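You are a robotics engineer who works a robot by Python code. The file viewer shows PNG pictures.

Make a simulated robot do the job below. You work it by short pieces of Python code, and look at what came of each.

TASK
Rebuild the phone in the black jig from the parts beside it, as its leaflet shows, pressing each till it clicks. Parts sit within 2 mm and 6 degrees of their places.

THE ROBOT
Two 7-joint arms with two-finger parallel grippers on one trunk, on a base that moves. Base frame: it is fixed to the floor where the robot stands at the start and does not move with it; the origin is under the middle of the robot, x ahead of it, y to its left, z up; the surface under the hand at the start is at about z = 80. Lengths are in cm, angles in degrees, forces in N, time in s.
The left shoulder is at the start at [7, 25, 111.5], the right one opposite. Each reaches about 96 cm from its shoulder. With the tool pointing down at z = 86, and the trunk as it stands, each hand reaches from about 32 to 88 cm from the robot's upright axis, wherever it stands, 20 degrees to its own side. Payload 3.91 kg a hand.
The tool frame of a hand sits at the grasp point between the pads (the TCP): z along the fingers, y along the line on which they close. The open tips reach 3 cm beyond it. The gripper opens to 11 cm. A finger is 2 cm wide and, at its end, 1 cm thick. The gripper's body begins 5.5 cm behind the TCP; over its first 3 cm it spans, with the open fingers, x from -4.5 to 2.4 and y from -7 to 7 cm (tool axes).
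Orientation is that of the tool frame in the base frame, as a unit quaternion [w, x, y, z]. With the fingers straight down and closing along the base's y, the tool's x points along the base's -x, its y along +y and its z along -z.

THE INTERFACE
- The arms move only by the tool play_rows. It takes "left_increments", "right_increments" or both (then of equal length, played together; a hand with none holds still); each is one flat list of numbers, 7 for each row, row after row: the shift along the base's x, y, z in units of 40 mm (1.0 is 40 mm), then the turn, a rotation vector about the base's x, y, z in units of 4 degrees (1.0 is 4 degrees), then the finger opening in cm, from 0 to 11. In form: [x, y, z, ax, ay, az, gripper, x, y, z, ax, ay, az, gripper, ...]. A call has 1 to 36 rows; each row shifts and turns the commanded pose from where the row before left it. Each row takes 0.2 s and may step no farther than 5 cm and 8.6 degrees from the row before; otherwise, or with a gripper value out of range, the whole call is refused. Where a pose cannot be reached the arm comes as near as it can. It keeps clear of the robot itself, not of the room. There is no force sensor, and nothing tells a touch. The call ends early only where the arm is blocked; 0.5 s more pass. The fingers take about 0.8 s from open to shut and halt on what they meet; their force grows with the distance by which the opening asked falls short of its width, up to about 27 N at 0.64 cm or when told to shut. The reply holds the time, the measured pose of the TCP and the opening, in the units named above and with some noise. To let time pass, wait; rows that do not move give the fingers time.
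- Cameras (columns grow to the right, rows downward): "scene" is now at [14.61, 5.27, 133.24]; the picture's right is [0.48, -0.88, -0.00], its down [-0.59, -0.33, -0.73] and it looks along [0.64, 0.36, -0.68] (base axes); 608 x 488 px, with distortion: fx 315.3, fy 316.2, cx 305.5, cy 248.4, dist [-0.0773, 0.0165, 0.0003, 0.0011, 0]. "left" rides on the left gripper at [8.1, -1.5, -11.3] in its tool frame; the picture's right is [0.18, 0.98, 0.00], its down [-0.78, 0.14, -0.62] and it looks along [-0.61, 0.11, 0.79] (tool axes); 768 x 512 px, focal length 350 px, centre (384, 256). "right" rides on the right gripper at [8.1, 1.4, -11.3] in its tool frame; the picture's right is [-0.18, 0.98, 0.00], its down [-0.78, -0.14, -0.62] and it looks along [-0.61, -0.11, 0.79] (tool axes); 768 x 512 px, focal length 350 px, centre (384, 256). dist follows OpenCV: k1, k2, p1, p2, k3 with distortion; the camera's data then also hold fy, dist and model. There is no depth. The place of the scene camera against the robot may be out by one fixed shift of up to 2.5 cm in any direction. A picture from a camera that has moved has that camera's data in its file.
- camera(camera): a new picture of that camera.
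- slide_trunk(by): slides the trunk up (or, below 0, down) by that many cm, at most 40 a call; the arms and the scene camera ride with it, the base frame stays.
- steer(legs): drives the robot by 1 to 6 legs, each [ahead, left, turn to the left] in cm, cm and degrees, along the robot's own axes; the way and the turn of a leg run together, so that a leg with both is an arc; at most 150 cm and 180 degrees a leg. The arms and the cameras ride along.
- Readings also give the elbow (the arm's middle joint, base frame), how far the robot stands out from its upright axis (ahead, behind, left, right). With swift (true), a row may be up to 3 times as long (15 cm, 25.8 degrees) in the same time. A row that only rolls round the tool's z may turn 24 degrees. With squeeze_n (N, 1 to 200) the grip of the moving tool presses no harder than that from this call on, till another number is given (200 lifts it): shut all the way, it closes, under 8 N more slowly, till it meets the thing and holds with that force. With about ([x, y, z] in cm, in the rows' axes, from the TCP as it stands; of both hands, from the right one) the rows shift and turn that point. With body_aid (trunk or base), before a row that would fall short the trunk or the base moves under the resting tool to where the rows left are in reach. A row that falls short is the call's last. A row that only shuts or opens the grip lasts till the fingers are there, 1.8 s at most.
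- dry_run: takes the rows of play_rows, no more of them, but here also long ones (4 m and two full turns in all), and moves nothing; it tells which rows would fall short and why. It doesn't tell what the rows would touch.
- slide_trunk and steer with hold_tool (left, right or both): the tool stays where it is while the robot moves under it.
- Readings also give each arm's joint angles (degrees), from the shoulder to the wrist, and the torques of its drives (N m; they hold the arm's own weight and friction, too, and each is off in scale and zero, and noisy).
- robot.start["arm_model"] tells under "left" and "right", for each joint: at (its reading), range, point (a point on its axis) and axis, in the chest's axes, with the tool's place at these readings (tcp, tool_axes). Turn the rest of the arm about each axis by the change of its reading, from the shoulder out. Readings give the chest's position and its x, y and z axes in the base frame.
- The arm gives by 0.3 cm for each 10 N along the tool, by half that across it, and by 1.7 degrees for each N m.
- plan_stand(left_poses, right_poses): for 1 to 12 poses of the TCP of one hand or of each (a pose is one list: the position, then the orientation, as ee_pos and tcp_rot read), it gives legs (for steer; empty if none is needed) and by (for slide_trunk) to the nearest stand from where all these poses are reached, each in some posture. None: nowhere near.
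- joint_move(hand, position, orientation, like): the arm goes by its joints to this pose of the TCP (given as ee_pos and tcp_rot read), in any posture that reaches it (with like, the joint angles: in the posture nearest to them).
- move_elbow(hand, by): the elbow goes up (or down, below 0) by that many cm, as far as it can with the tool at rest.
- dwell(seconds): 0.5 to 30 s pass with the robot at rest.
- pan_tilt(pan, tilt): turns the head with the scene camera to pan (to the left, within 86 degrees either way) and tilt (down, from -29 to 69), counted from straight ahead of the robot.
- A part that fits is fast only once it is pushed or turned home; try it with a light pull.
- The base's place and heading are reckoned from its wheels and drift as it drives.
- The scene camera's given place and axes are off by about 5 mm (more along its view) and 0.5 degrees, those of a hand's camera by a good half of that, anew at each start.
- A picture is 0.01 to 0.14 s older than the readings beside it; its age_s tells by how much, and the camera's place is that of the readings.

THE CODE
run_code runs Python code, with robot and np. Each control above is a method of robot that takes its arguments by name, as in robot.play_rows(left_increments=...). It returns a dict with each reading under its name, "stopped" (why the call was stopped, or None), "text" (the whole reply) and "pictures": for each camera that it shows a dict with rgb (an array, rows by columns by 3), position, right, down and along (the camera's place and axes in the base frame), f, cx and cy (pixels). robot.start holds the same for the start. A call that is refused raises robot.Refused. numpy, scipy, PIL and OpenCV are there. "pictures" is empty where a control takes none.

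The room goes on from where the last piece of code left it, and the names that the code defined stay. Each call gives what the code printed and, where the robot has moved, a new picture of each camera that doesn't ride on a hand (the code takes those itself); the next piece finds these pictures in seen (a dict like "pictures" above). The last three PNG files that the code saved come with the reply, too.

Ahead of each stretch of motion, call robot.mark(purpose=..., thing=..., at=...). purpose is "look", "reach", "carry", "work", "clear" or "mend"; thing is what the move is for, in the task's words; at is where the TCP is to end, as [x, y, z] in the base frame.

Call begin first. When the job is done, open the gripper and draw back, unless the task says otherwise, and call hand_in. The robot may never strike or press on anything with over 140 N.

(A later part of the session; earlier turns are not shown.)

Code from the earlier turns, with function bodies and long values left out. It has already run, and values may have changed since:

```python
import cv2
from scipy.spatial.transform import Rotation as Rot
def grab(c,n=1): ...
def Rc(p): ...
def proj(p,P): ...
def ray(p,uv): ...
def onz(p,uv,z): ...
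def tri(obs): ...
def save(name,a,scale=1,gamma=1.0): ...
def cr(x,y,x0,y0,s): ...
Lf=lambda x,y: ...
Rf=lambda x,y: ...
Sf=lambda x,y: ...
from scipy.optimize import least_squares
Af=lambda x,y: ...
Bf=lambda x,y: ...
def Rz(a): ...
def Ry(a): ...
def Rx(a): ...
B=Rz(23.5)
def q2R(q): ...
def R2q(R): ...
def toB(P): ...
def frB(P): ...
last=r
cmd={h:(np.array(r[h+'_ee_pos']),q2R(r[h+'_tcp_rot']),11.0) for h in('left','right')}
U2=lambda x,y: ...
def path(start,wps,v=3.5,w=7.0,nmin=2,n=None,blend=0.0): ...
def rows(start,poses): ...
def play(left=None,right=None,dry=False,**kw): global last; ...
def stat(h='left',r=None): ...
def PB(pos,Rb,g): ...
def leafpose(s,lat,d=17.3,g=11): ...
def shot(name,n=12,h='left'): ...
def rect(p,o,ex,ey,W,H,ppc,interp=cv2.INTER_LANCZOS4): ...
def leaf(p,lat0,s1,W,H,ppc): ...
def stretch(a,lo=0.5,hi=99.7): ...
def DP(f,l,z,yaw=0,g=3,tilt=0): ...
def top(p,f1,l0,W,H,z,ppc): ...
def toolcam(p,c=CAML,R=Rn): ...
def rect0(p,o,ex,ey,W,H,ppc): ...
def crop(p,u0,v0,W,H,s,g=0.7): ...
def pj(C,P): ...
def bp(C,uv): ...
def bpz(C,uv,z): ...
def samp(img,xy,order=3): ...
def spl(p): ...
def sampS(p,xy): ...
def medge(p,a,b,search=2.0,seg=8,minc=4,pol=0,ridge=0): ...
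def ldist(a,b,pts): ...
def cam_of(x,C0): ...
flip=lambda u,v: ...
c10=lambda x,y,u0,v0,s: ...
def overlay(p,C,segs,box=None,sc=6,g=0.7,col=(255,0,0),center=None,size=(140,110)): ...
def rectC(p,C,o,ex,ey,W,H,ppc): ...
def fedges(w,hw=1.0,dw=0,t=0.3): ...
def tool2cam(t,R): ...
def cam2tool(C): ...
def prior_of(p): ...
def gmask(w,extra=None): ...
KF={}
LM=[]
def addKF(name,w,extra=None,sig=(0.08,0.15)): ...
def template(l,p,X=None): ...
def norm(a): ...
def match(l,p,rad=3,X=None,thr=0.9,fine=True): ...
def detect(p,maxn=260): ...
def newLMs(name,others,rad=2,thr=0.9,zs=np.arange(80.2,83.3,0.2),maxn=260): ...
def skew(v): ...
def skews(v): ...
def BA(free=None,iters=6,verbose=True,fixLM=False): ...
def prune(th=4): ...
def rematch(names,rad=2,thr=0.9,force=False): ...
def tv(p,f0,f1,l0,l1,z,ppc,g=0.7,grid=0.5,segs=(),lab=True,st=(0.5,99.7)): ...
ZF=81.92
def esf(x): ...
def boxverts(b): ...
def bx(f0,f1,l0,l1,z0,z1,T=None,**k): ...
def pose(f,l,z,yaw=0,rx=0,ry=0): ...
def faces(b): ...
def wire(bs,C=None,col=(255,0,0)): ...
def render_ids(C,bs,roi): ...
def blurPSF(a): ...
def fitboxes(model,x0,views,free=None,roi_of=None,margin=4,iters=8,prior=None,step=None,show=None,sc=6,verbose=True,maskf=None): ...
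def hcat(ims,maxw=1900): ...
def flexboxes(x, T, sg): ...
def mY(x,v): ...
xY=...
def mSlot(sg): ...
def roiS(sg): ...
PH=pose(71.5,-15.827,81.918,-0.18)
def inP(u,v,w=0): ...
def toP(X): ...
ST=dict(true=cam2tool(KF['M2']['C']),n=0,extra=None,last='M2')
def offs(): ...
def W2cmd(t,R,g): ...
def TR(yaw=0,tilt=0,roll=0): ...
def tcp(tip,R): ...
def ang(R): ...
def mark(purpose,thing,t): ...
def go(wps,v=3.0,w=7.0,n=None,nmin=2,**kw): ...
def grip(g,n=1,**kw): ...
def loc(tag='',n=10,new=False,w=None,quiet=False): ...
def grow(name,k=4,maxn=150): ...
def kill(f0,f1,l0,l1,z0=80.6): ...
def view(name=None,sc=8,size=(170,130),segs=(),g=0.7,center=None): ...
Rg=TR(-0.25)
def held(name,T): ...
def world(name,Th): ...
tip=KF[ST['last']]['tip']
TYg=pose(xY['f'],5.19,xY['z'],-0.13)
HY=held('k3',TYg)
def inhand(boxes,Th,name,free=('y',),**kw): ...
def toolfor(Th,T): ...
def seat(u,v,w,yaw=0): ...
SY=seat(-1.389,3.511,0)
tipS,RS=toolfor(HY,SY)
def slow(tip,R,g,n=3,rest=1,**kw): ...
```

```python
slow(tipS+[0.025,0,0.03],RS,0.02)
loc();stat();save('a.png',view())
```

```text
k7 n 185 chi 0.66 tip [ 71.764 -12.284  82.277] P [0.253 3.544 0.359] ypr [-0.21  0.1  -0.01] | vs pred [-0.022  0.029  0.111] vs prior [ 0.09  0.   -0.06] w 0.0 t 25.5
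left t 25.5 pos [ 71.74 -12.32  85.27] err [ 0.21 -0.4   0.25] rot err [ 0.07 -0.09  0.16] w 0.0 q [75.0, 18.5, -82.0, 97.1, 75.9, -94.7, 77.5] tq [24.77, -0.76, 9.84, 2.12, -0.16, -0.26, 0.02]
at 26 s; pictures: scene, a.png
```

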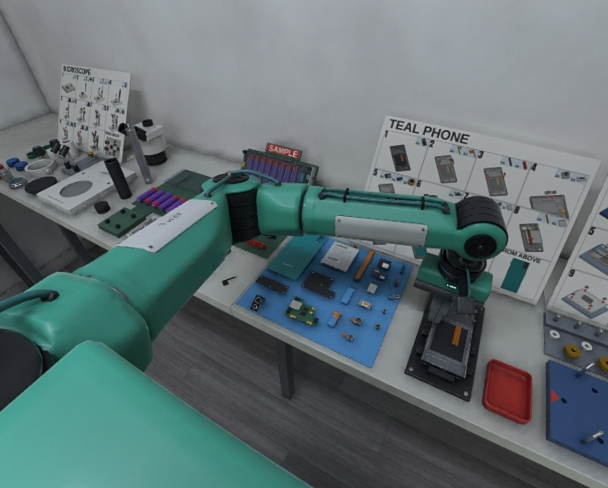

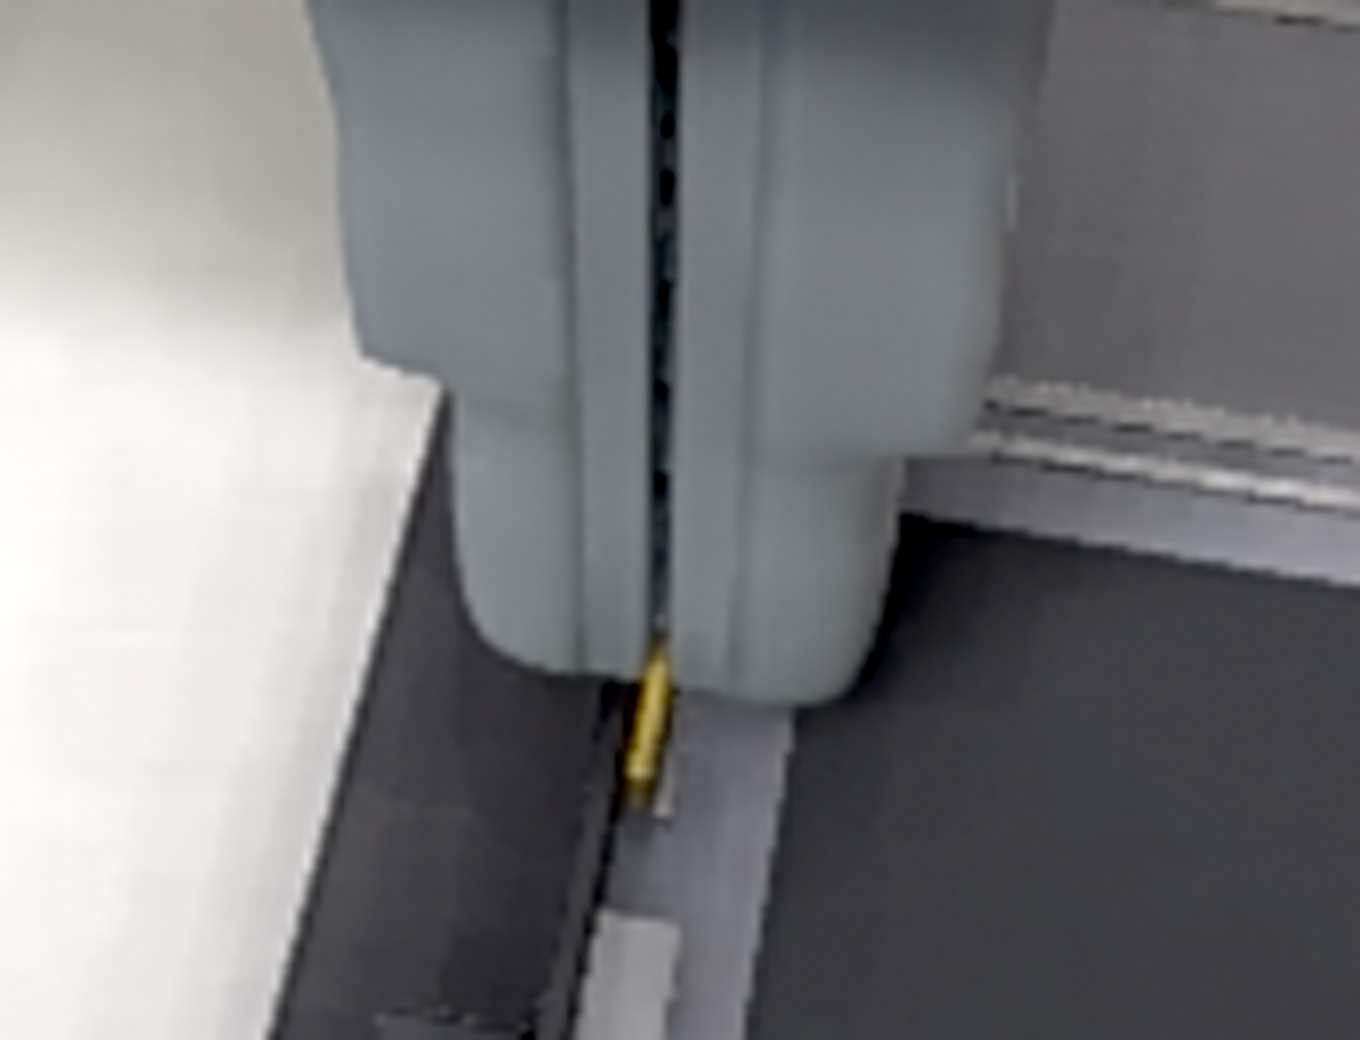

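```python
def nudge(d,g=None,n=2,rest=1,rot=None,**kw):
    c=cmd['left'];g=c[2] if g is None else g;R=c[1];p_=c[0]+frB(np.array(d,float))
    if rot is not None:
        R=B@rot@B.T@R;p_=p_+(c[1]-R)@np.array([0,0,3.])
    ps=[(a,b,float(g)) for a,b,_ in path(c,[(p_,R,g)],n=n)]
    return play(ps+[ps[-1]]*rest,**kw)
nudge([0.01,-0.06,0])
loc();stat();save('a.png',view())
```

```text
k8 n 178 chi 0.71 tip [ 71.747 -12.302  82.225] P [0.236 3.526 0.307] ypr [-0.17  0.14 -0.02] | vs pred [-0.03   0.043 -0.053] vs prior [ 0.03  0.08 -0.  ] w 0.0 t 26.2
left t 26.2 pos [ 71.72 -12.34  85.22] err [ 0.18 -0.37  0.2 ] rot err [ 0.07 -0.09  0.16] w 0.0 q [75.0, 18.5, -82.0, 97.1, 75.9, -94.6, 77.6] tq [24.33, -1.69, 9.56, 2.46, -0.11, -0.22, 0.04]
at 26 s; pictures: scene, a.png
```

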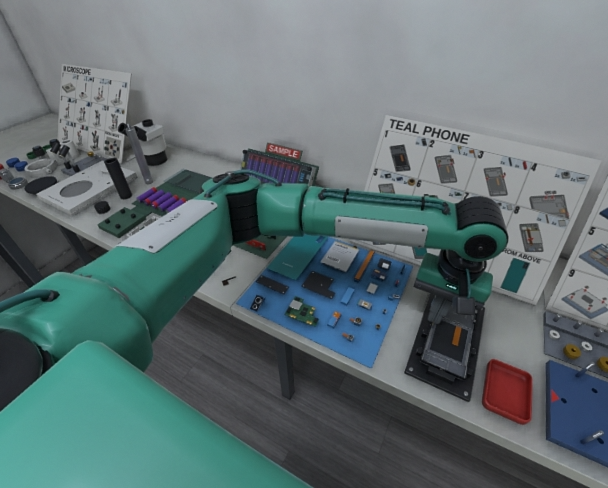

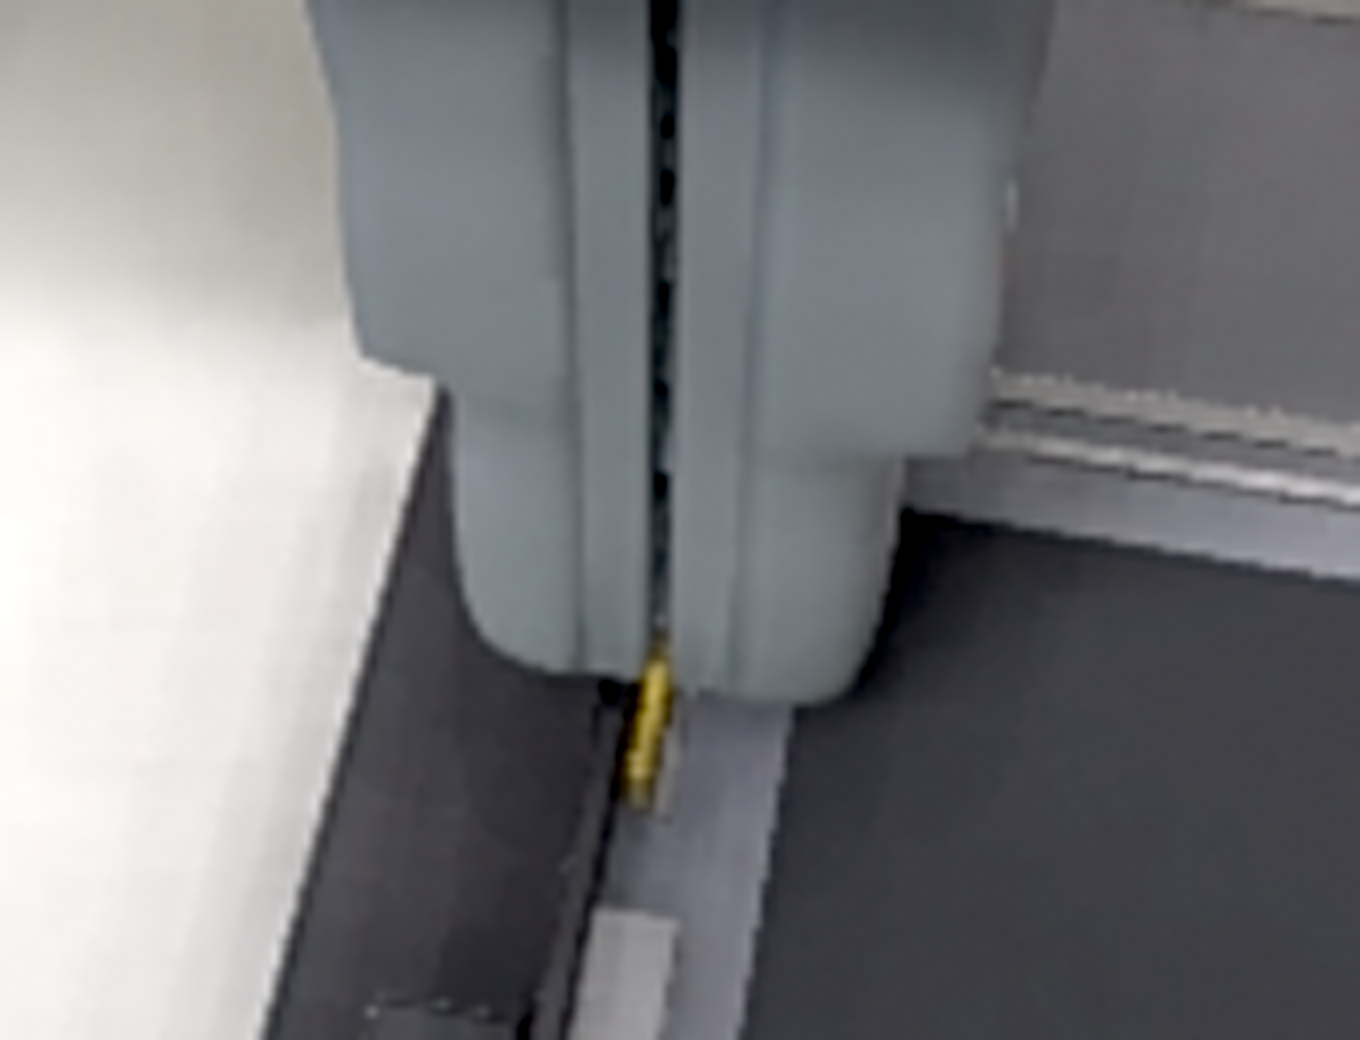

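```python
mark('work','yellow key flex',tcp(tipS,RS))
nudge([0.015,0,-0.33],n=3)
loc();stat();save('a.png',view())
```

```text
k9 n 169 chi 0.72 tip [ 71.757 -12.313  82.103] P [0.245 3.515 0.185] ypr [-0.24  0.16  0.01] | vs pred [-0.006 -0.013  0.209] vs prior [0.07 0.08 0.02] w 0.0 t 27.1
left t 27.1 pos [ 71.66 -12.43  84.99] err [ 0.1  -0.46  0.3 ] rot err [ 0.05 -0.2   0.03] w 0.0 q [74.8, 18.4, -82.1, 96.9, 75.7, -94.5, 77.4] tq [21.98, -1.69, 8.06, 1.24, -0.24, 0.04, 0.01]
at 27 s; pictures: scene, a.png
```

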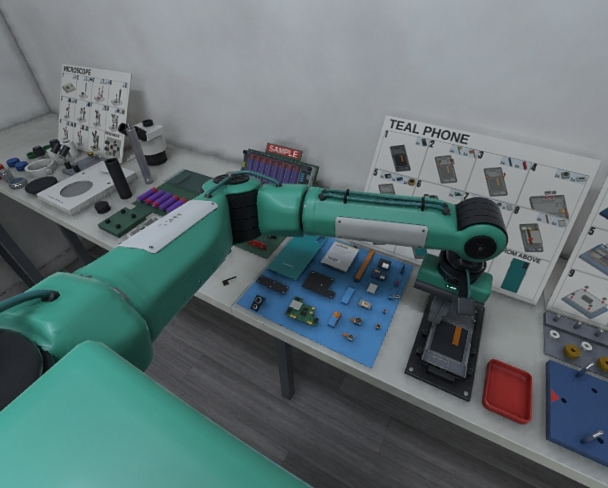

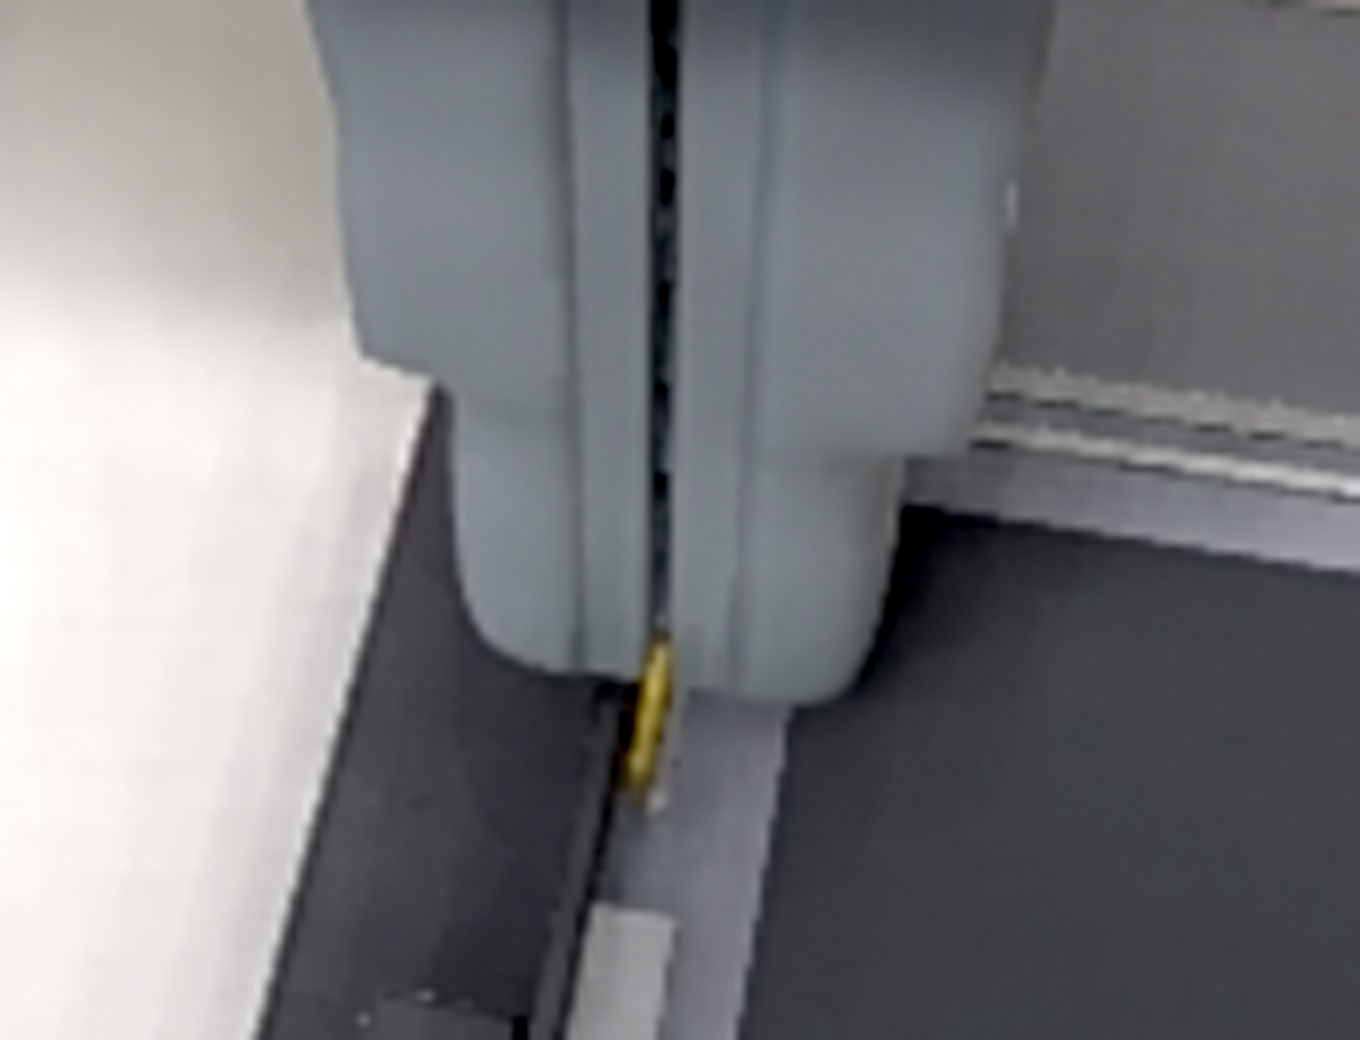

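```python
nudge([0,0,0.38],n=2)
loc();stat();save('a.png',view())
```

```text
k10 n 162 chi 0.60 tip [ 71.774 -12.37   82.223] P [0.263 3.458 0.305] ypr [-0.21  0.04  0.07] | vs pred [ 0.024 -0.06  -0.26 ] vs prior [ 0.08 -0.01 -0.03] w 0.0 t 28.0
left t 28.0 pos [ 71.66 -12.36  85.17] err [ 0.11 -0.39  0.1 ] rot err [ 0.19 -0.11  0.16] w 0.0 q [74.9, 18.3, -82.0, 97.0, 75.9, -94.8, 77.5] tq [25.5, -1.84, 10.21, 2.79, -0.16, -0.03, 0.07]
at 28 s; pictures: scene, a.png
```

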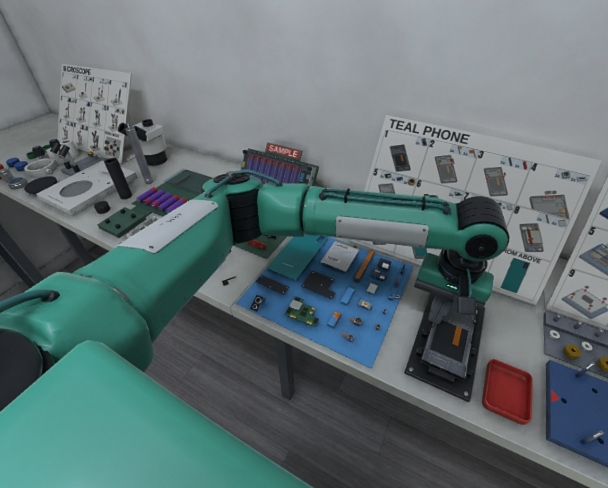

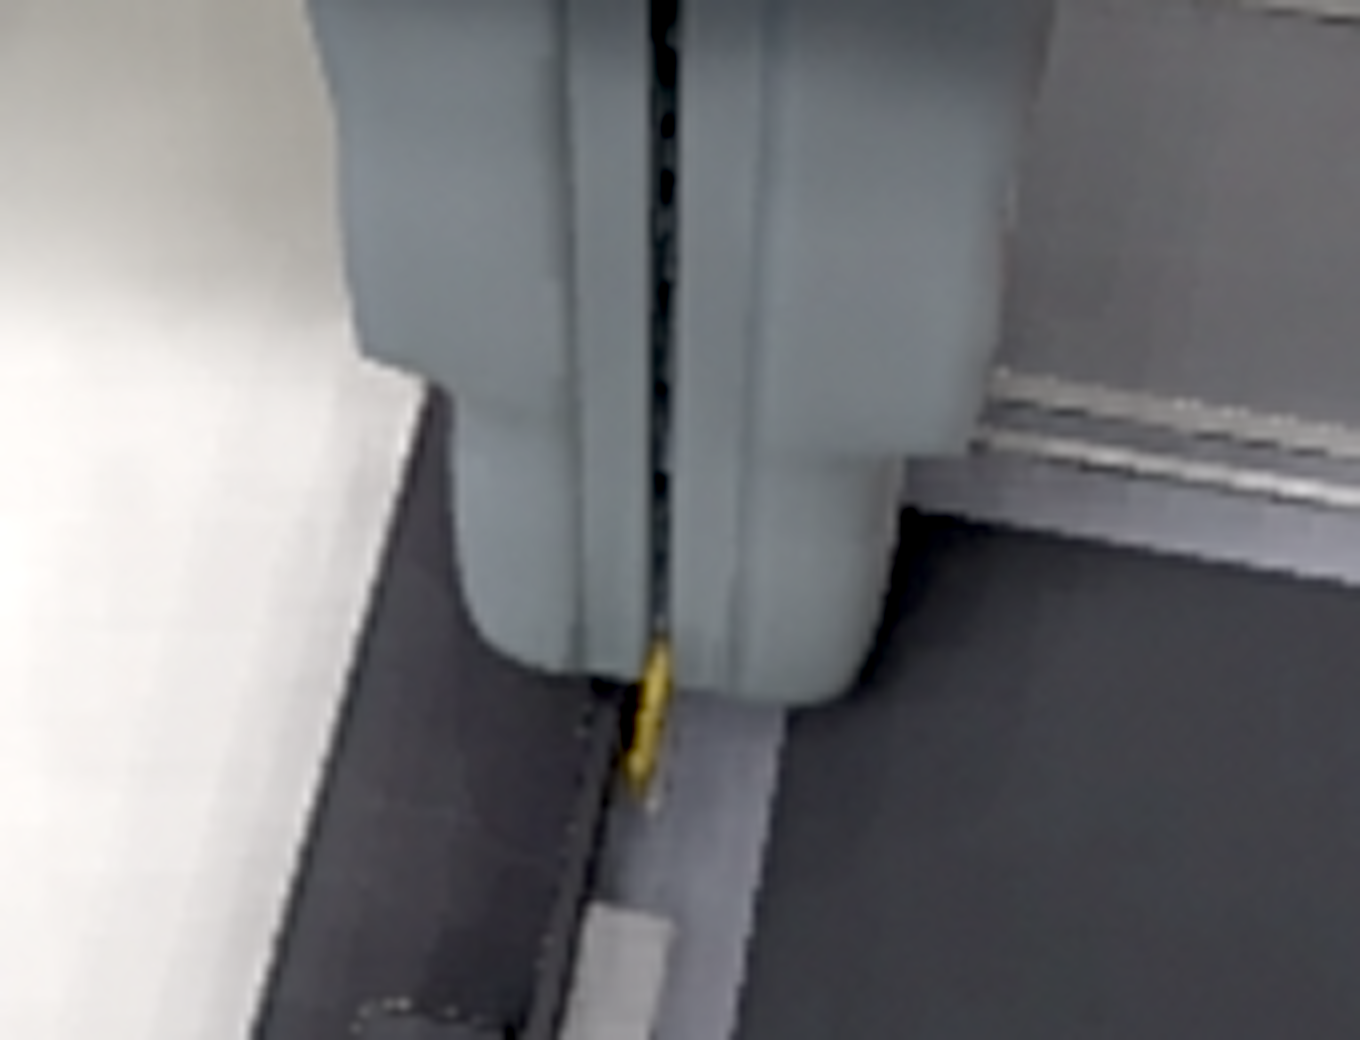

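```python
AM=robot.start['arm_model']['left']
def jac(r):
    q=np.array(r['left_joint angles']);R=np.eye(3);t=np.zeros(3);ax=[];pt=[]
    for i in range(7):
        a=np.array(AM['axis'][i]);o=np.array(AM['point'][i]);ax.append(R@a);pt.append(R@o+t)
        Ri=Rot.from_rotvec(a/np.linalg.norm(a)*np.radians(q[i]-AM['at'][i])).as_matrix();t=R@(o-Ri@o)+t;R=R@Ri
    Rt=R@np.array(AM['tool_axes']).T;e=R@np.array(AM['tcp'])+t+Rt@[0,0,3.];Ch=B.T@np.array(r['chest axes']).T
    return Ch@np.array([np.cross(a,e-o) for a,o in zip(ax,pt)]).T/100
def force(a,b):
    ra,rb=KF[a]['read'],KF[b]['read'];J=jac(rb);d=np.array(rb['left_joint torques'])-np.array(ra['left_joint torques'])
    W_=1/np.array([.5,.5,.25,.3,.1,.1,.1]);return np.linalg.lstsq(J.T*W_[:,None],-d*W_,rcond=None)[0].round(1)
prev=None
for k,p in KF.items():
    t,R=cam2tool(p['C']);c=toB(p['cmd'][0]);r=p['read']
    print(k,'t',r['time'],'dcmd',(c-prev).round(2) if prev is not None else '','true-cmd',(t-c).round(3),'chest',np.round(toB(r['chest position']),2),r['chest axes'][2][:2],r['left_joint torques'][:6], force('k5',k) if k[0]=='k' and int(k[1:])>5 else '');prev=c
print(jac(last).round(2))
```

```text
J1 t 12.5 dcmd  true-cmd [ 0.245 -0.293  0.221] chest [ 17.28 -12.04 111.58] [0.0042, -0.0002] [27.81, -1.72, 10.1, 1.93, -0.09, -0.33] 
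J2 t 13.9 dcmd [-7.7  7.2 -0.5] true-cmd [ 0.356 -0.243  0.09 ] chest [ 17.24 -12.02 111.35] [0.0037, 0.0002] [24.38, -1.91, 10.05, 1.71, -0.13, -0.3] 
M1 t 15.8 dcmd [ 5.2  9.8 -0.5] true-cmd [ 0.317 -0.275  0.25 ] chest [ 17.18 -11.85 111.72] [0.0038, 0.0006] [25.56, -0.78, 10.31, 2.09, -0.14, -0.31] 
M2 t 17.3 dcmd [-5.1  9.7 -1.1] true-cmd [ 0.298 -0.424  0.071] chest [ 17.3  -11.86 111.76] [0.0033, 0.0008] [21.99, 1.12, 9.48, 1.67, -0.1, -0.3] 
A t 6.4 dcmd [ 25.52 -20.17  19.82] true-cmd [ 0.033 -0.472  0.282] chest [ 17.23 -11.95 111.3 ] [0.004, 0.0004] [28.5, -0.82, 10.28, -0.6, -0.95, -0.03] 
B t 7.8 dcmd [-5.8   4.8  -7.04] true-cmd [ 0.261 -0.35   0.13 ] chest [ 17.32 -11.95 111.43] [0.0039, 0.0005] [26.51, -0.66, 10.71, 0.19, -0.93, -0.25] 
C t 9.8 dcmd [-2.6  6.2 -7.5] true-cmd [ 0.241 -0.37   0.209] chest [ 17.28 -11.87 111.31] [0.0037, 0.0005] [24.34, -0.66, 10.54, 1.12, -0.92, -0.21] 
k1 t 18.8 dcmd [-17.04   9.52  -6.95] true-cmd [ 0.197 -0.502  0.058] chest [ 17.2  -11.96 111.19] [0.0034, 0.0007] [22.01, 2.1, 10.16, 2.33, -0.12, -0.3] 
k2 t 19.5 dcmd [0.1  0.08 0.01] true-cmd [ 0.196 -0.473  0.063] chest [ 17.18 -11.95 111.23] [0.0033, 0.0008] [21.26, 1.07, 9.95, 1.8, -0.11, -0.17] 
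k3 t 20.1 dcmd [0. 0. 0.] true-cmd [ 0.247 -0.439  0.078] chest [ 17.19 -11.95 111.23] [0.0033, 0.0008] [21.91, 2.11, 9.8, 2.04, -0.18, -0.22] 
k4 t 21.4 dcmd [ 0.1 -0.8  1.9] true-cmd [ 0.204 -0.467  0.144] chest [ 17.19 -11.96 111.23] [0.0033, 0.0008] [22.12, 1.74, 9.86, 1.9, -0.15, -0.18] 
k5 t 23.6 dcmd [  1.87 -16.73  -0.34] true-cmd [ 0.156 -0.408  0.146] chest [ 17.25 -11.97 111.57] [0.0039, 0.0001] [24.57, -0.56, 10.16, 2.34, -0.3, -0.15] 
k6 t 24.6 dcmd [ 0.05 -0.02 -0.59] true-cmd [ 0.255 -0.399  0.145] chest [ 17.24 -11.96 111.57] [0.0038, 0.0002] [24.99, -1.71, 10.02, 2.12, -0.22, -0.19] [ 0.3  0.2 -0. ]
k7 t 25.5 dcmd [-0.08  0.   -0.18] true-cmd [ 0.233 -0.37   0.256] chest [ 17.23 -11.95 111.57] [0.0038, 0.0002] [24.77, -0.76, 9.84, 2.12, -0.16, -0.26] [ 0.5 -0.4  0.2]
k8 t 26.2 dcmd [ 0.01 -0.06  0.  ] true-cmd [ 0.204 -0.327  0.203] chest [ 17.23 -11.95 111.57] [0.0038, 0.0002] [24.33, -1.69, 9.56, 2.46, -0.11, -0.22] [1.  0.1 0.8]
k9 t 27.1 dcmd [ 0.01  0.   -0.33] true-cmd [ 0.197 -0.339  0.411] chest [ 17.21 -11.94 111.65] [0.0031, 0.0001] [21.98, -1.69, 8.06, 1.24, -0.24, 0.04] [-0.3  1.1  6.1]
k10 t 28.0 dcmd [0.   0.   0.38] true-cmd [ 0.222 -0.399  0.151] chest [ 17.25 -12.02 111.48] [0.0038, 0.0004] [25.5, -1.84, 10.21, 2.79, -0.16, -0.03] [ 0.6  0.8 -0.8]
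[[ 0.29  0.25  0.15 -0.32 -0.21  0.05 -0.  ]
 [-0.    0.53 -0.15 -0.14 -0.05 -0.21 -0.  ]
 [ 0.48 -0.06  0.38  0.09 -0.   -0.   -0.  ]]
at 28 s; pictures: none, as the robot has not moved
```

```python
nudge([0,0.045,-0.02],n=1,rest=0)
nudge([0,0,-0.2],n=2,rest=0)
loc();print(force('k5',ST['last']));save('a.png',view())
```

```text
k11 n 173 chi 0.74 tip [ 71.803 -12.305  82.158] P [0.292 3.523 0.24 ] ypr [-0.22  0.03 -0.  ] | vs pred [0.029 0.023 0.154] vs prior [ 0.07 -0.06 -0.04] w 0.0 t 29.0
[-0.1  0.2  0.7]
at 29 s; pictures: scene, a.png
```

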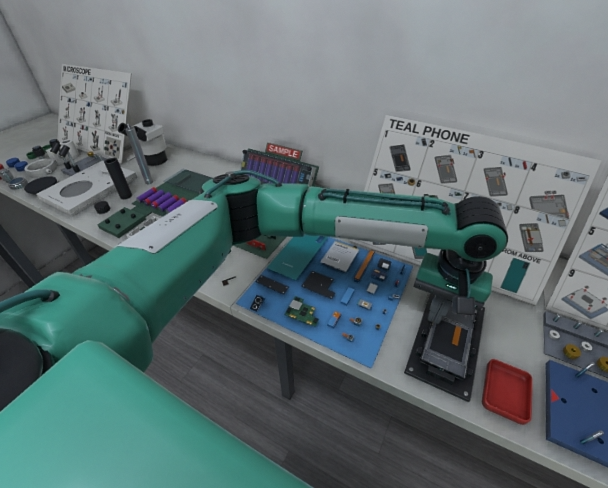

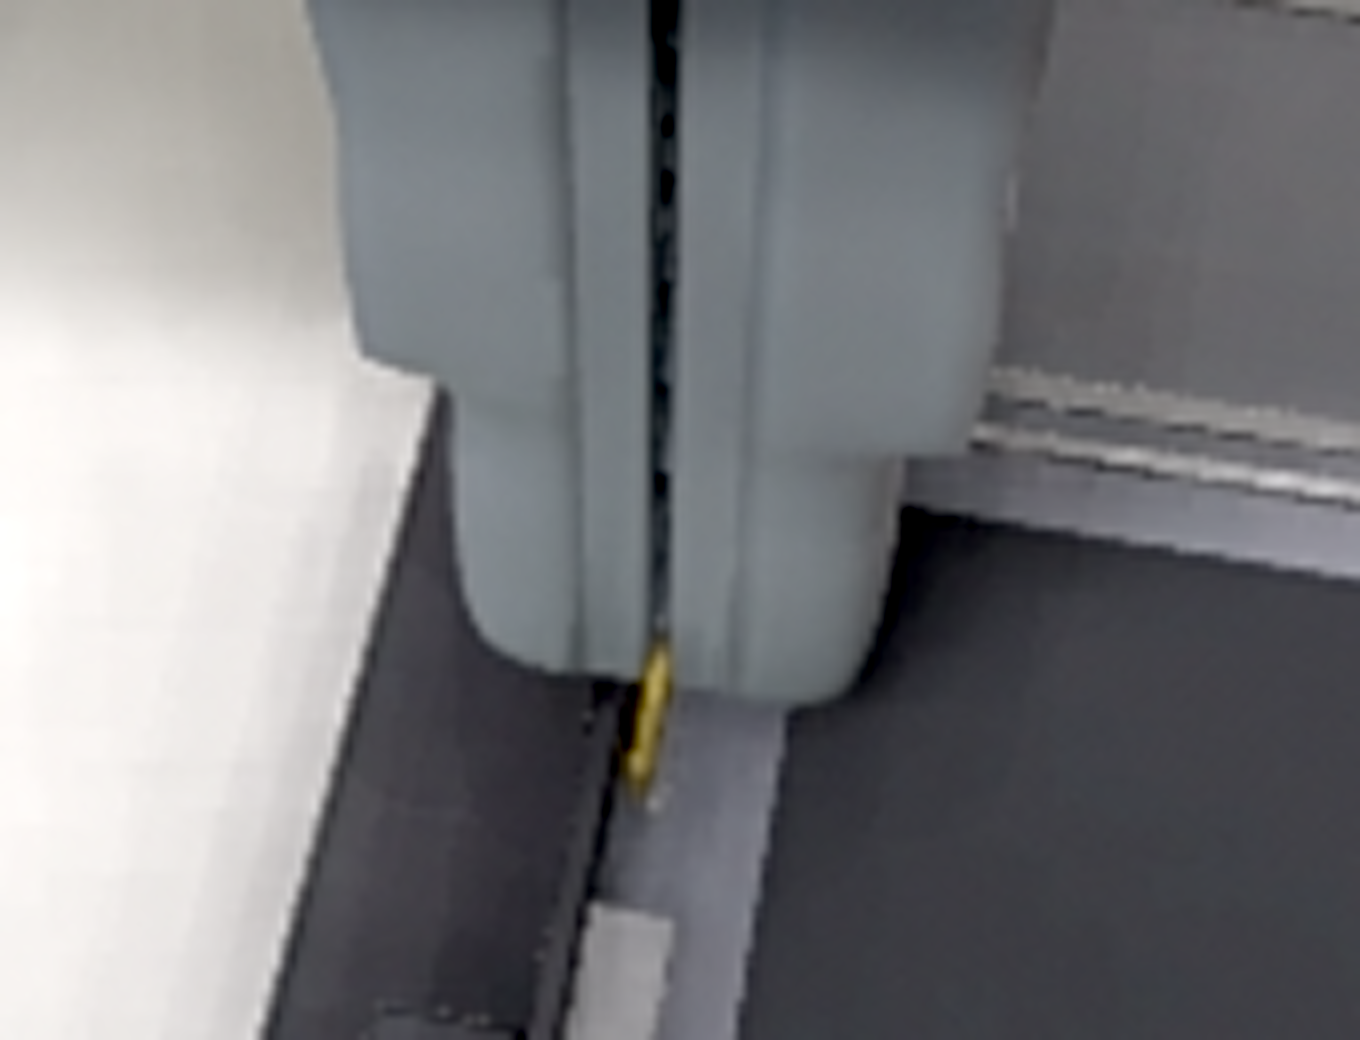

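```python
def onphone(X):
    q=toP(X);return -8.8<q[0]<7 and abs(q[1])<3.9 and -0.15<q[2]<0.9
def shiftof(name,sel):
    p=KF[name];L=[l for l in LM if name in l['obs'] and sel(l['X'])]
    X=np.array([l['X'] for l in L]);U=np.array([l['obs'][name][0] for l in L]);Wm=np.array([l['obs'][name][1] for l in L]);c=inP(0,0,0)
    f=lambda x:np.einsum('nij,nj->ni',Wm,pj(p['C'],(X-c)@Rz(x[3]).T+c+x[:3])-U).ravel()
    s=least_squares(f,np.zeros(4),loss='soft_l1');return len(L),s.x.round(3),np.abs(s.fun).mean().round(2)
for k in KF:
    if k[0]=='k' and int(k[1:])>4 or k in('J1','J2','M1'): print(k,'phone',shiftof(k,onphone),'mat',shiftof(k,lambda X:X[1]>-6 and X[0]<86.5))
def dark(k):
    p=KF[k];o=[]
    for a,b in [((-3,2.78,0),(-1.5,2.78,0)),((-3,-2.78,0),(0.5,-2.78,0)),((.786,1.5,0),(.786,-0.3,0))]:
        uv=pj(p['C'],np.array([inP(*a),inP(*b)]));q,_=medge(p,*uv,search=2.5);o.append(toP(bpz(p['C'],q,PH[0][2])).mean(0)[:2].round(3) if len(q) else None)
    return o
for k in ['J1','M1']+['k%d'%i for i in range(5,12)]: print(k,dark(k))
```

```text
J1 phone (43, array([ 0.001, -0.   , -0.002,  0.017]), np.float64(0.35)) mat (31, array([ 0.001,  0.002, -0.003,  0.006]), np.float64(0.46))
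J2 phone (26, array([-0.001,  0.001,  0.001, -0.   ]), np.float64(0.39)) mat (216, array([-0.003,  0.   ,  0.   , -0.01 ]), np.float64(0.52))
M1 phone (49, array([-0.   ,  0.   ,  0.002, -0.001]), np.float64(0.35)) mat (151, array([ 0.001, -0.   , -0.001,  0.003]), np.float64(0.43))
k5 phone (28, array([-0.   ,  0.001,  0.   ,  0.004]), np.float64(0.32)) mat (169, array([-0.001, -0.001,  0.001, -0.002]), np.float64(0.42))
k6 phone (26, array([0.   , 0.001, 0.001, 0.019]), np.float64(0.37)) mat (150, array([-0.003, -0.002,  0.002, -0.006]), np.float64(0.45))
k7 phone (26, array([ 0.   ,  0.001,  0.002, -0.009]), np.float64(0.38)) mat (151, array([-0.003, -0.003,  0.003, -0.004]), np.float64(0.45))
k8 phone (22, array([-0.01 , -0.004,  0.001,  0.034]), np.float64(0.4)) mat (149, array([ 0.008,  0.004, -0.003,  0.019]), np.float64(0.42))
k9 phone (17, array([-0.049, -0.003,  0.05 ,  0.131]), np.float64(0.44)) mat (147, array([ 0.006,  0.006, -0.005,  0.012]), np.float64(0.47))
k10 phone (5, array([-0.003, -0.003,  0.011,  0.126]), np.float64(1.03)) mat (150, array([ 0.001,  0.002, -0.001,  0.001]), np.float64(0.46))
k11 phone (17, array([ 0.019,  0.011, -0.007, -0.139]), np.float64(0.4)) mat (150, array([-0.006, -0.006,  0.005, -0.011]), np.float64(0.47))
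J1 [array([-2.265,  2.782]), array([-0.808, -2.784]), array([0.786, 0.596])]
M1 [array([-2.019,  2.78 ]), array([-0.469, -2.779]), array([0.785, 0.596])]
k5 [array([-2.265,  2.785]), array([-1.332, -2.778]), array([0.783, 0.597])]
k6 [array([-2.266,  2.785]), array([-1.335, -2.778]), array([0.782, 0.597])]
k7 [array([-2.266,  2.784]), array([-1.335, -2.779]), array([0.783, 0.597])]
k8 [array([-2.266,  2.781]), array([-1.334, -2.783]), array([0.773, 0.597])]
k9 [array([-2.266,  2.78 ]), array([-1.332, -2.796]), array([0.753, 0.599])]
k10 [array([-2.266,  2.753]), array([-1.326, -2.816]), array([0.785, 0.597])]
k11 [array([-2.266,  2.802]), array([-1.339, -2.765]), array([0.799, 0.595])]
at 29 s; pictures: none, as the robot has not moved
```

```python
def phonefit(name,verbose=True):
    p=KF[name];c=inP(0,0,0);L=[l for l in LM if l['alive'] and onphone(l['X']) and l['ref']!=name]
    O=[(l['X'],m) for l in L for m in [match(l,p,3,thr=0.9)] if m is not None]
    X=np.array([o[0] for o in O]);U=np.array([o[1][0] for o in O]);Wm=np.array([o[1][1] for o in O])
    f=lambda x:np.einsum('nij,nj->ni',Wm,pj(p['C'],(X-c)@Rot.from_rotvec(x[3:],degrees=True).as_matrix().T+c+x[:3])-U).ravel()
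    s=least_squares(f,np.zeros(6),loss='soft_l1');sd=np.sqrt(np.diag(np.linalg.inv(s.jac.T@s.jac)))*0.6
    if verbose: print(name,len(O),'shift',s.x[:3].round(3),'rot',s.x[3:].round(2),'sd',sd.round(3),np.abs(s.fun).mean().round(2))
    return s.x
for i in range(5,12): phonefit('k%d'%i)
save('a.png',hcat([tv(k,63,79,-21,-11,ZF,60,grid=0) for k in['k7','k9','k10']]))
a=[tv(k,63,79,-21,-11,ZF,60,grid=0).astype(float) for k in['k7','k9','k10','k11']]
save('b.png',hcat([128+2*(b-a[0]) for b in a[1:]]))
```

```text
k5 19 shift [-0.022  0.012  0.04 ] rot [-0.04  0.18  0.01] sd [0.011 0.005 0.022 0.165 0.106 0.052] 0.62
k6 28 shift [ 0.001  0.001 -0.002] rot [-0.03 -0.05  0.02] sd [0.002 0.001 0.005 0.085 0.042 0.014] 0.43
k7 28 shift [-0.002  0.002  0.007] rot [ 0.04  0.06 -0.01] sd [0.002 0.001 0.005 0.081 0.042 0.013] 0.46
k8 27 shift [-0.013 -0.002  0.005] rot [-0.06  0.03  0.04] sd [0.002 0.001 0.005 0.085 0.045 0.015] 0.51
k9 27 shift [-0.033 -0.004  0.013] rot [-0.55  0.03  0.  ] sd [0.002 0.001 0.005 0.085 0.042 0.014] 0.47
k10 27 shift [-0.028 -0.044  0.039] rot [ 0.81 -0.01 -0.25] sd [0.002 0.001 0.005 0.089 0.048 0.013] 0.63
k11 26 shift [0.011 0.013 0.008] rot [ 0.17  0.04 -0.07] sd [0.002 0.001 0.005 0.087 0.045 0.014] 0.5
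at 29 s; pictures: a.png, b.png
```

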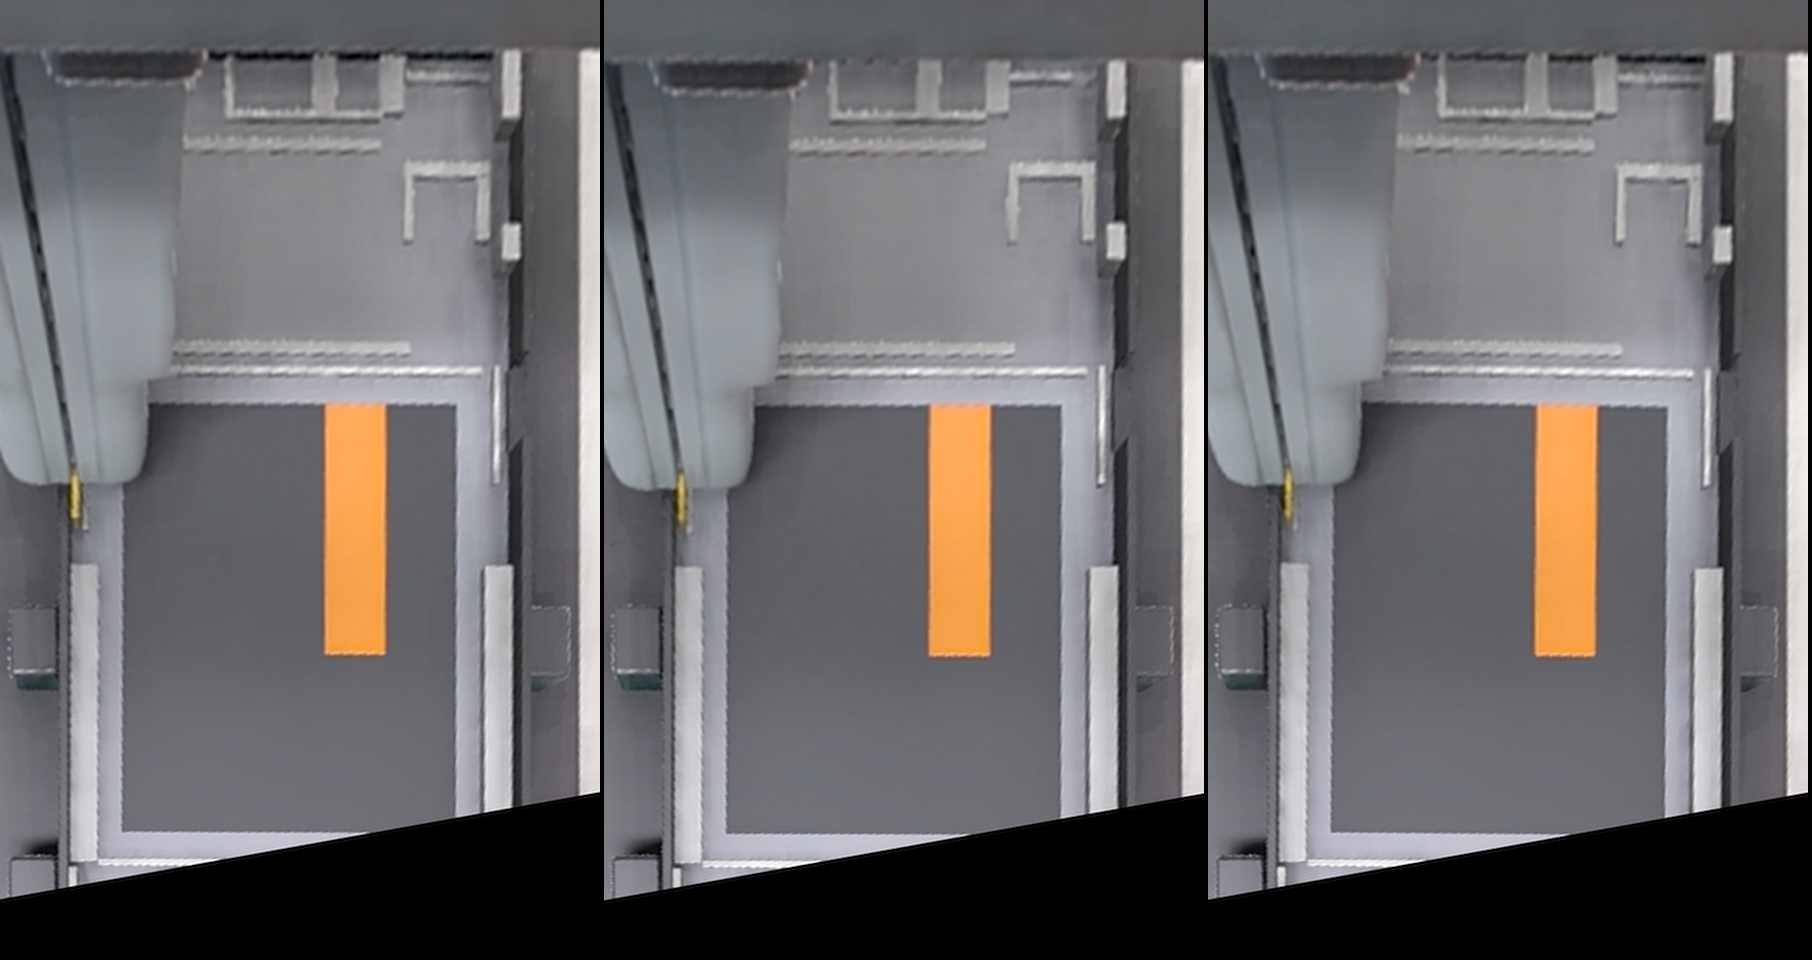

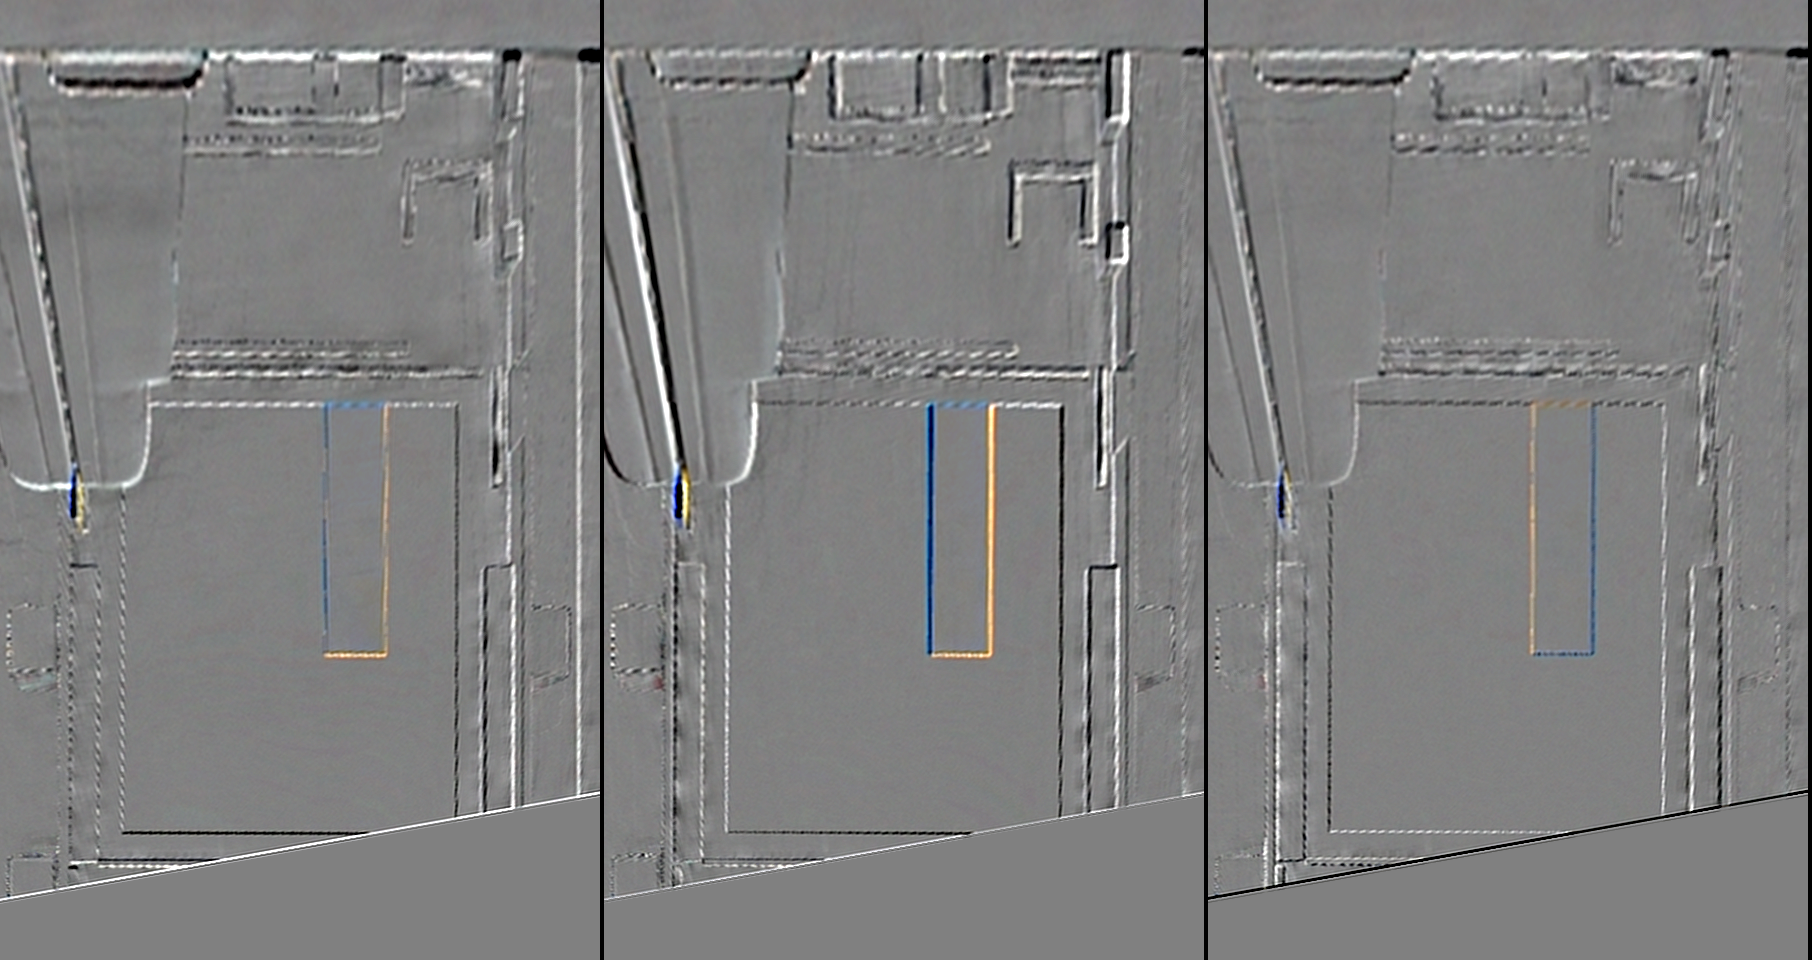

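```python
def onphone(X):
    q=toP(X);return -9.0<q[0]<7.0 and abs(q[1])<3.95 and -0.25<q[2]<1.2
def nearphone(X):
    q=toP(X);return -9.3<q[0]<7.3 and abs(q[1])<4.25 and -0.6<q[2]<1.5
def twin(name,sig=(0.06,0.35)):
    p=KF[name];q=dict(p);q['name']=name+'p';q['prior']=cam2tool(p['C']);q['sig']=sig;q['idx']=len(KF);q['ph']=True;KF[name+'p']=q;return q
for k in list(KF):
    if k in('J1','J2','M1','M2','k4','k5','k6','k7'): twin(k)
NL=[]
for l in LM:
    if onphone(l['X']):
        l['ph']=True;l['obs']={k+'p':o for k,o in l['obs'].items() if k+'p' in KF};l['res']={}
        if l['ref']+'p' in KF and len(l['obs'])>1: l['ref']+='p';NL.append(l)
    elif not nearphone(l['X']): l['ph']=False;NL.append(l)
LM[:]=NL
for i in range(8,12): KF['k%d'%i]['skip']=True
def solve(name,ph,rads=(4,1),thr=0.92):
    p=KF[name]
    for rad in rads:
        n=0
        for l in LM:
            if l['alive'] and l['ph']==ph and l['ref']!=name:
                l['obs'].pop(name,None);m=match(l,p,rad,thr=thr)
                if m is not None: l['obs'][name]=m;n+=1
        if n<4:
            for l in LM:
                if l['ref']!=name: l['obs'].pop(name,None)
            return 0,0
        BA([name],verbose=False,fixLM=True,iters=5)
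    for l in LM:
        if l.get('res',{}).get(name,0)>3.5 and l['ref']!=name: l['obs'].pop(name,None)
    BA([name],verbose=False,iters=3)
    res=[l['res'][name] for l in LM if name in l['obs'] and name in l.get('res',{})]
    return len(res),np.median(res)
def loc(tag='',n=10,new=False,w=None,ph=None,ref=None):
    ST['n']+=1;name='k%d%s'%(ST['n'],tag);p=shot(name,n)
    addKF(name,last['left_width'] if w is None else w,ST['extra'])
    n1,c1=solve(name,False)
    t,R=cam2tool(p['C']);tip=t+R@[0,0,3.];p['tip']=tip;p['R']=R
    print(name,'t',last['time'],'n',n1,'chi %.2f'%c1,'tip',tip.round(3),'ypr',ang(R).round(2),'true-cmd',(t-toB(cmd['left'][0])).round(3),'vs prior',(t-p['prior'][0]).round(2),'w',last['left_width'],'F',force(ref,name) if ref else '')
    ST.update(true=(t,R),cmd=cmd['left'],last=name)
    if ph is None: ph=tip[1]<-9
    if ph or tip[1]<-2:
        q=twin(name);n2,c2=solve(name+'p',True)
        t2,R2=cam2tool(q['C']);q['tip']=t2+R2@[0,0,3.];q['R']=R2
        dR=R@R2.T;c=inP(0,0,0);dc=dR@(c-t2)+t-c
        if n2==0: q['skip']=True
        if ph:
            print('   phone: n',n2,'chi %.2f'%c2,'tip in P',toP(q['tip']).round(3),'ypr',ang(R2).round(2),'| frame shift',dc.round(3),'rot',Rot.from_matrix(dR).as_rotvec(degrees=True).round(2),'rise at tip %.3f'%(tip-q['tip'])[2])
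            ST.update(true=(t2,R2),last=name+'p')
    if new:
        grow(name)
        if name+'p' in KF and not KF[name+'p'].get('skip'): grow(name+'p')
    return ST['last']
def grow(name,k=4,maxn=150,minb=3):
    p=KF[name];c=p['C'][1];ph=bool(p.get('ph'))
    o=sorted([n for n in KF if n!=name and bool(KF[n].get('ph'))==ph and np.linalg.norm(KF[n]['C'][1]-c)>minb and not KF[n].get('skip')],key=lambda n:np.linalg.norm(KF[n]['C'][1]-c)+5*np.linalg.norm(KF[n]['C'][0]-p['C'][0])-0.05*KF[n]['idx'])
    sel=[]
    for n in o:
        if all(np.linalg.norm(KF[n]['C'][1]-KF[m]['C'][1])>2 for m in sel): sel.append(n)
        if len(sel)>=k: break
    n0=len(LM);dt=p['dt'];pm=np.zeros((512,768),np.uint8);uv=pj(p['C'],np.array([inP(a,b,c_) for a in(-9,7) for b in(-4,4) for c_ in(0,.6)]))
    cv2.fillConvexPoly(pm,cv2.convexHull(np.clip(uv,-3000,3000).astype(np.int32)),1);p['dt']=dt*(pm if ph else 1-pm)
    newLMs(name,sel,rad=1,thr=0.93,zs=np.arange(81.85,82.9,0.1) if ph else np.arange(80.3,83.1,0.15),maxn=maxn);p['dt']=dt
    for l in LM[n0:]: l['ph']=ph
    BA([name],verbose=False,iters=4)
    LM[n0:]=[l for l in LM[n0:] if (onphone(l['X']) if ph else not nearphone(l['X']))];prune(2.5)
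    print('   new landmarks',len(LM)-n0,sel,len(LM))
# let go, rise, and head for the orange flex, pitching the hand on the way
tip=KF['k11']['tip'];ST['true']=(ST['true'][0]-[0,0,0.1],ST['true'][1])
mark('clear','yellow key flex',tcp(tip+[0,0,1.5],RS))
grip(0.6)
go([(tip+[0,0,0.8],RS,0.6),(tip+[-0.3,1.6,1.8],TR(0,3),0.8)],v=1.0)
loc(new=True);save('a.png',view(size=(220,170),sc=6))
```

```text
k12 t 31.1 n 183 chi 0.68 tip [ 71.428 -10.583  83.865] ypr [-0.17  2.95 -0.17] true-cmd [ 0.179 -0.245  0.114] vs prior [ 0.09  0.06 -0.  ] w 0.8 F 
   phone: n 34 chi 0.72 tip in P [-0.123  5.213  1.941] ypr [-0.07  3.05 -0.12] | frame shift [0.022 0.028 0.01 ] rot [-0.05  0.11 -0.1 ] rise at tip 0.006
   new landmarks 87 ['J2', 'M1', 'J1', 'k4'] 718
   new landmarks 46 ['J2p', 'M1p', 'J1p', 'k4p'] 764
at 31 s; pictures: scene, a.png
```

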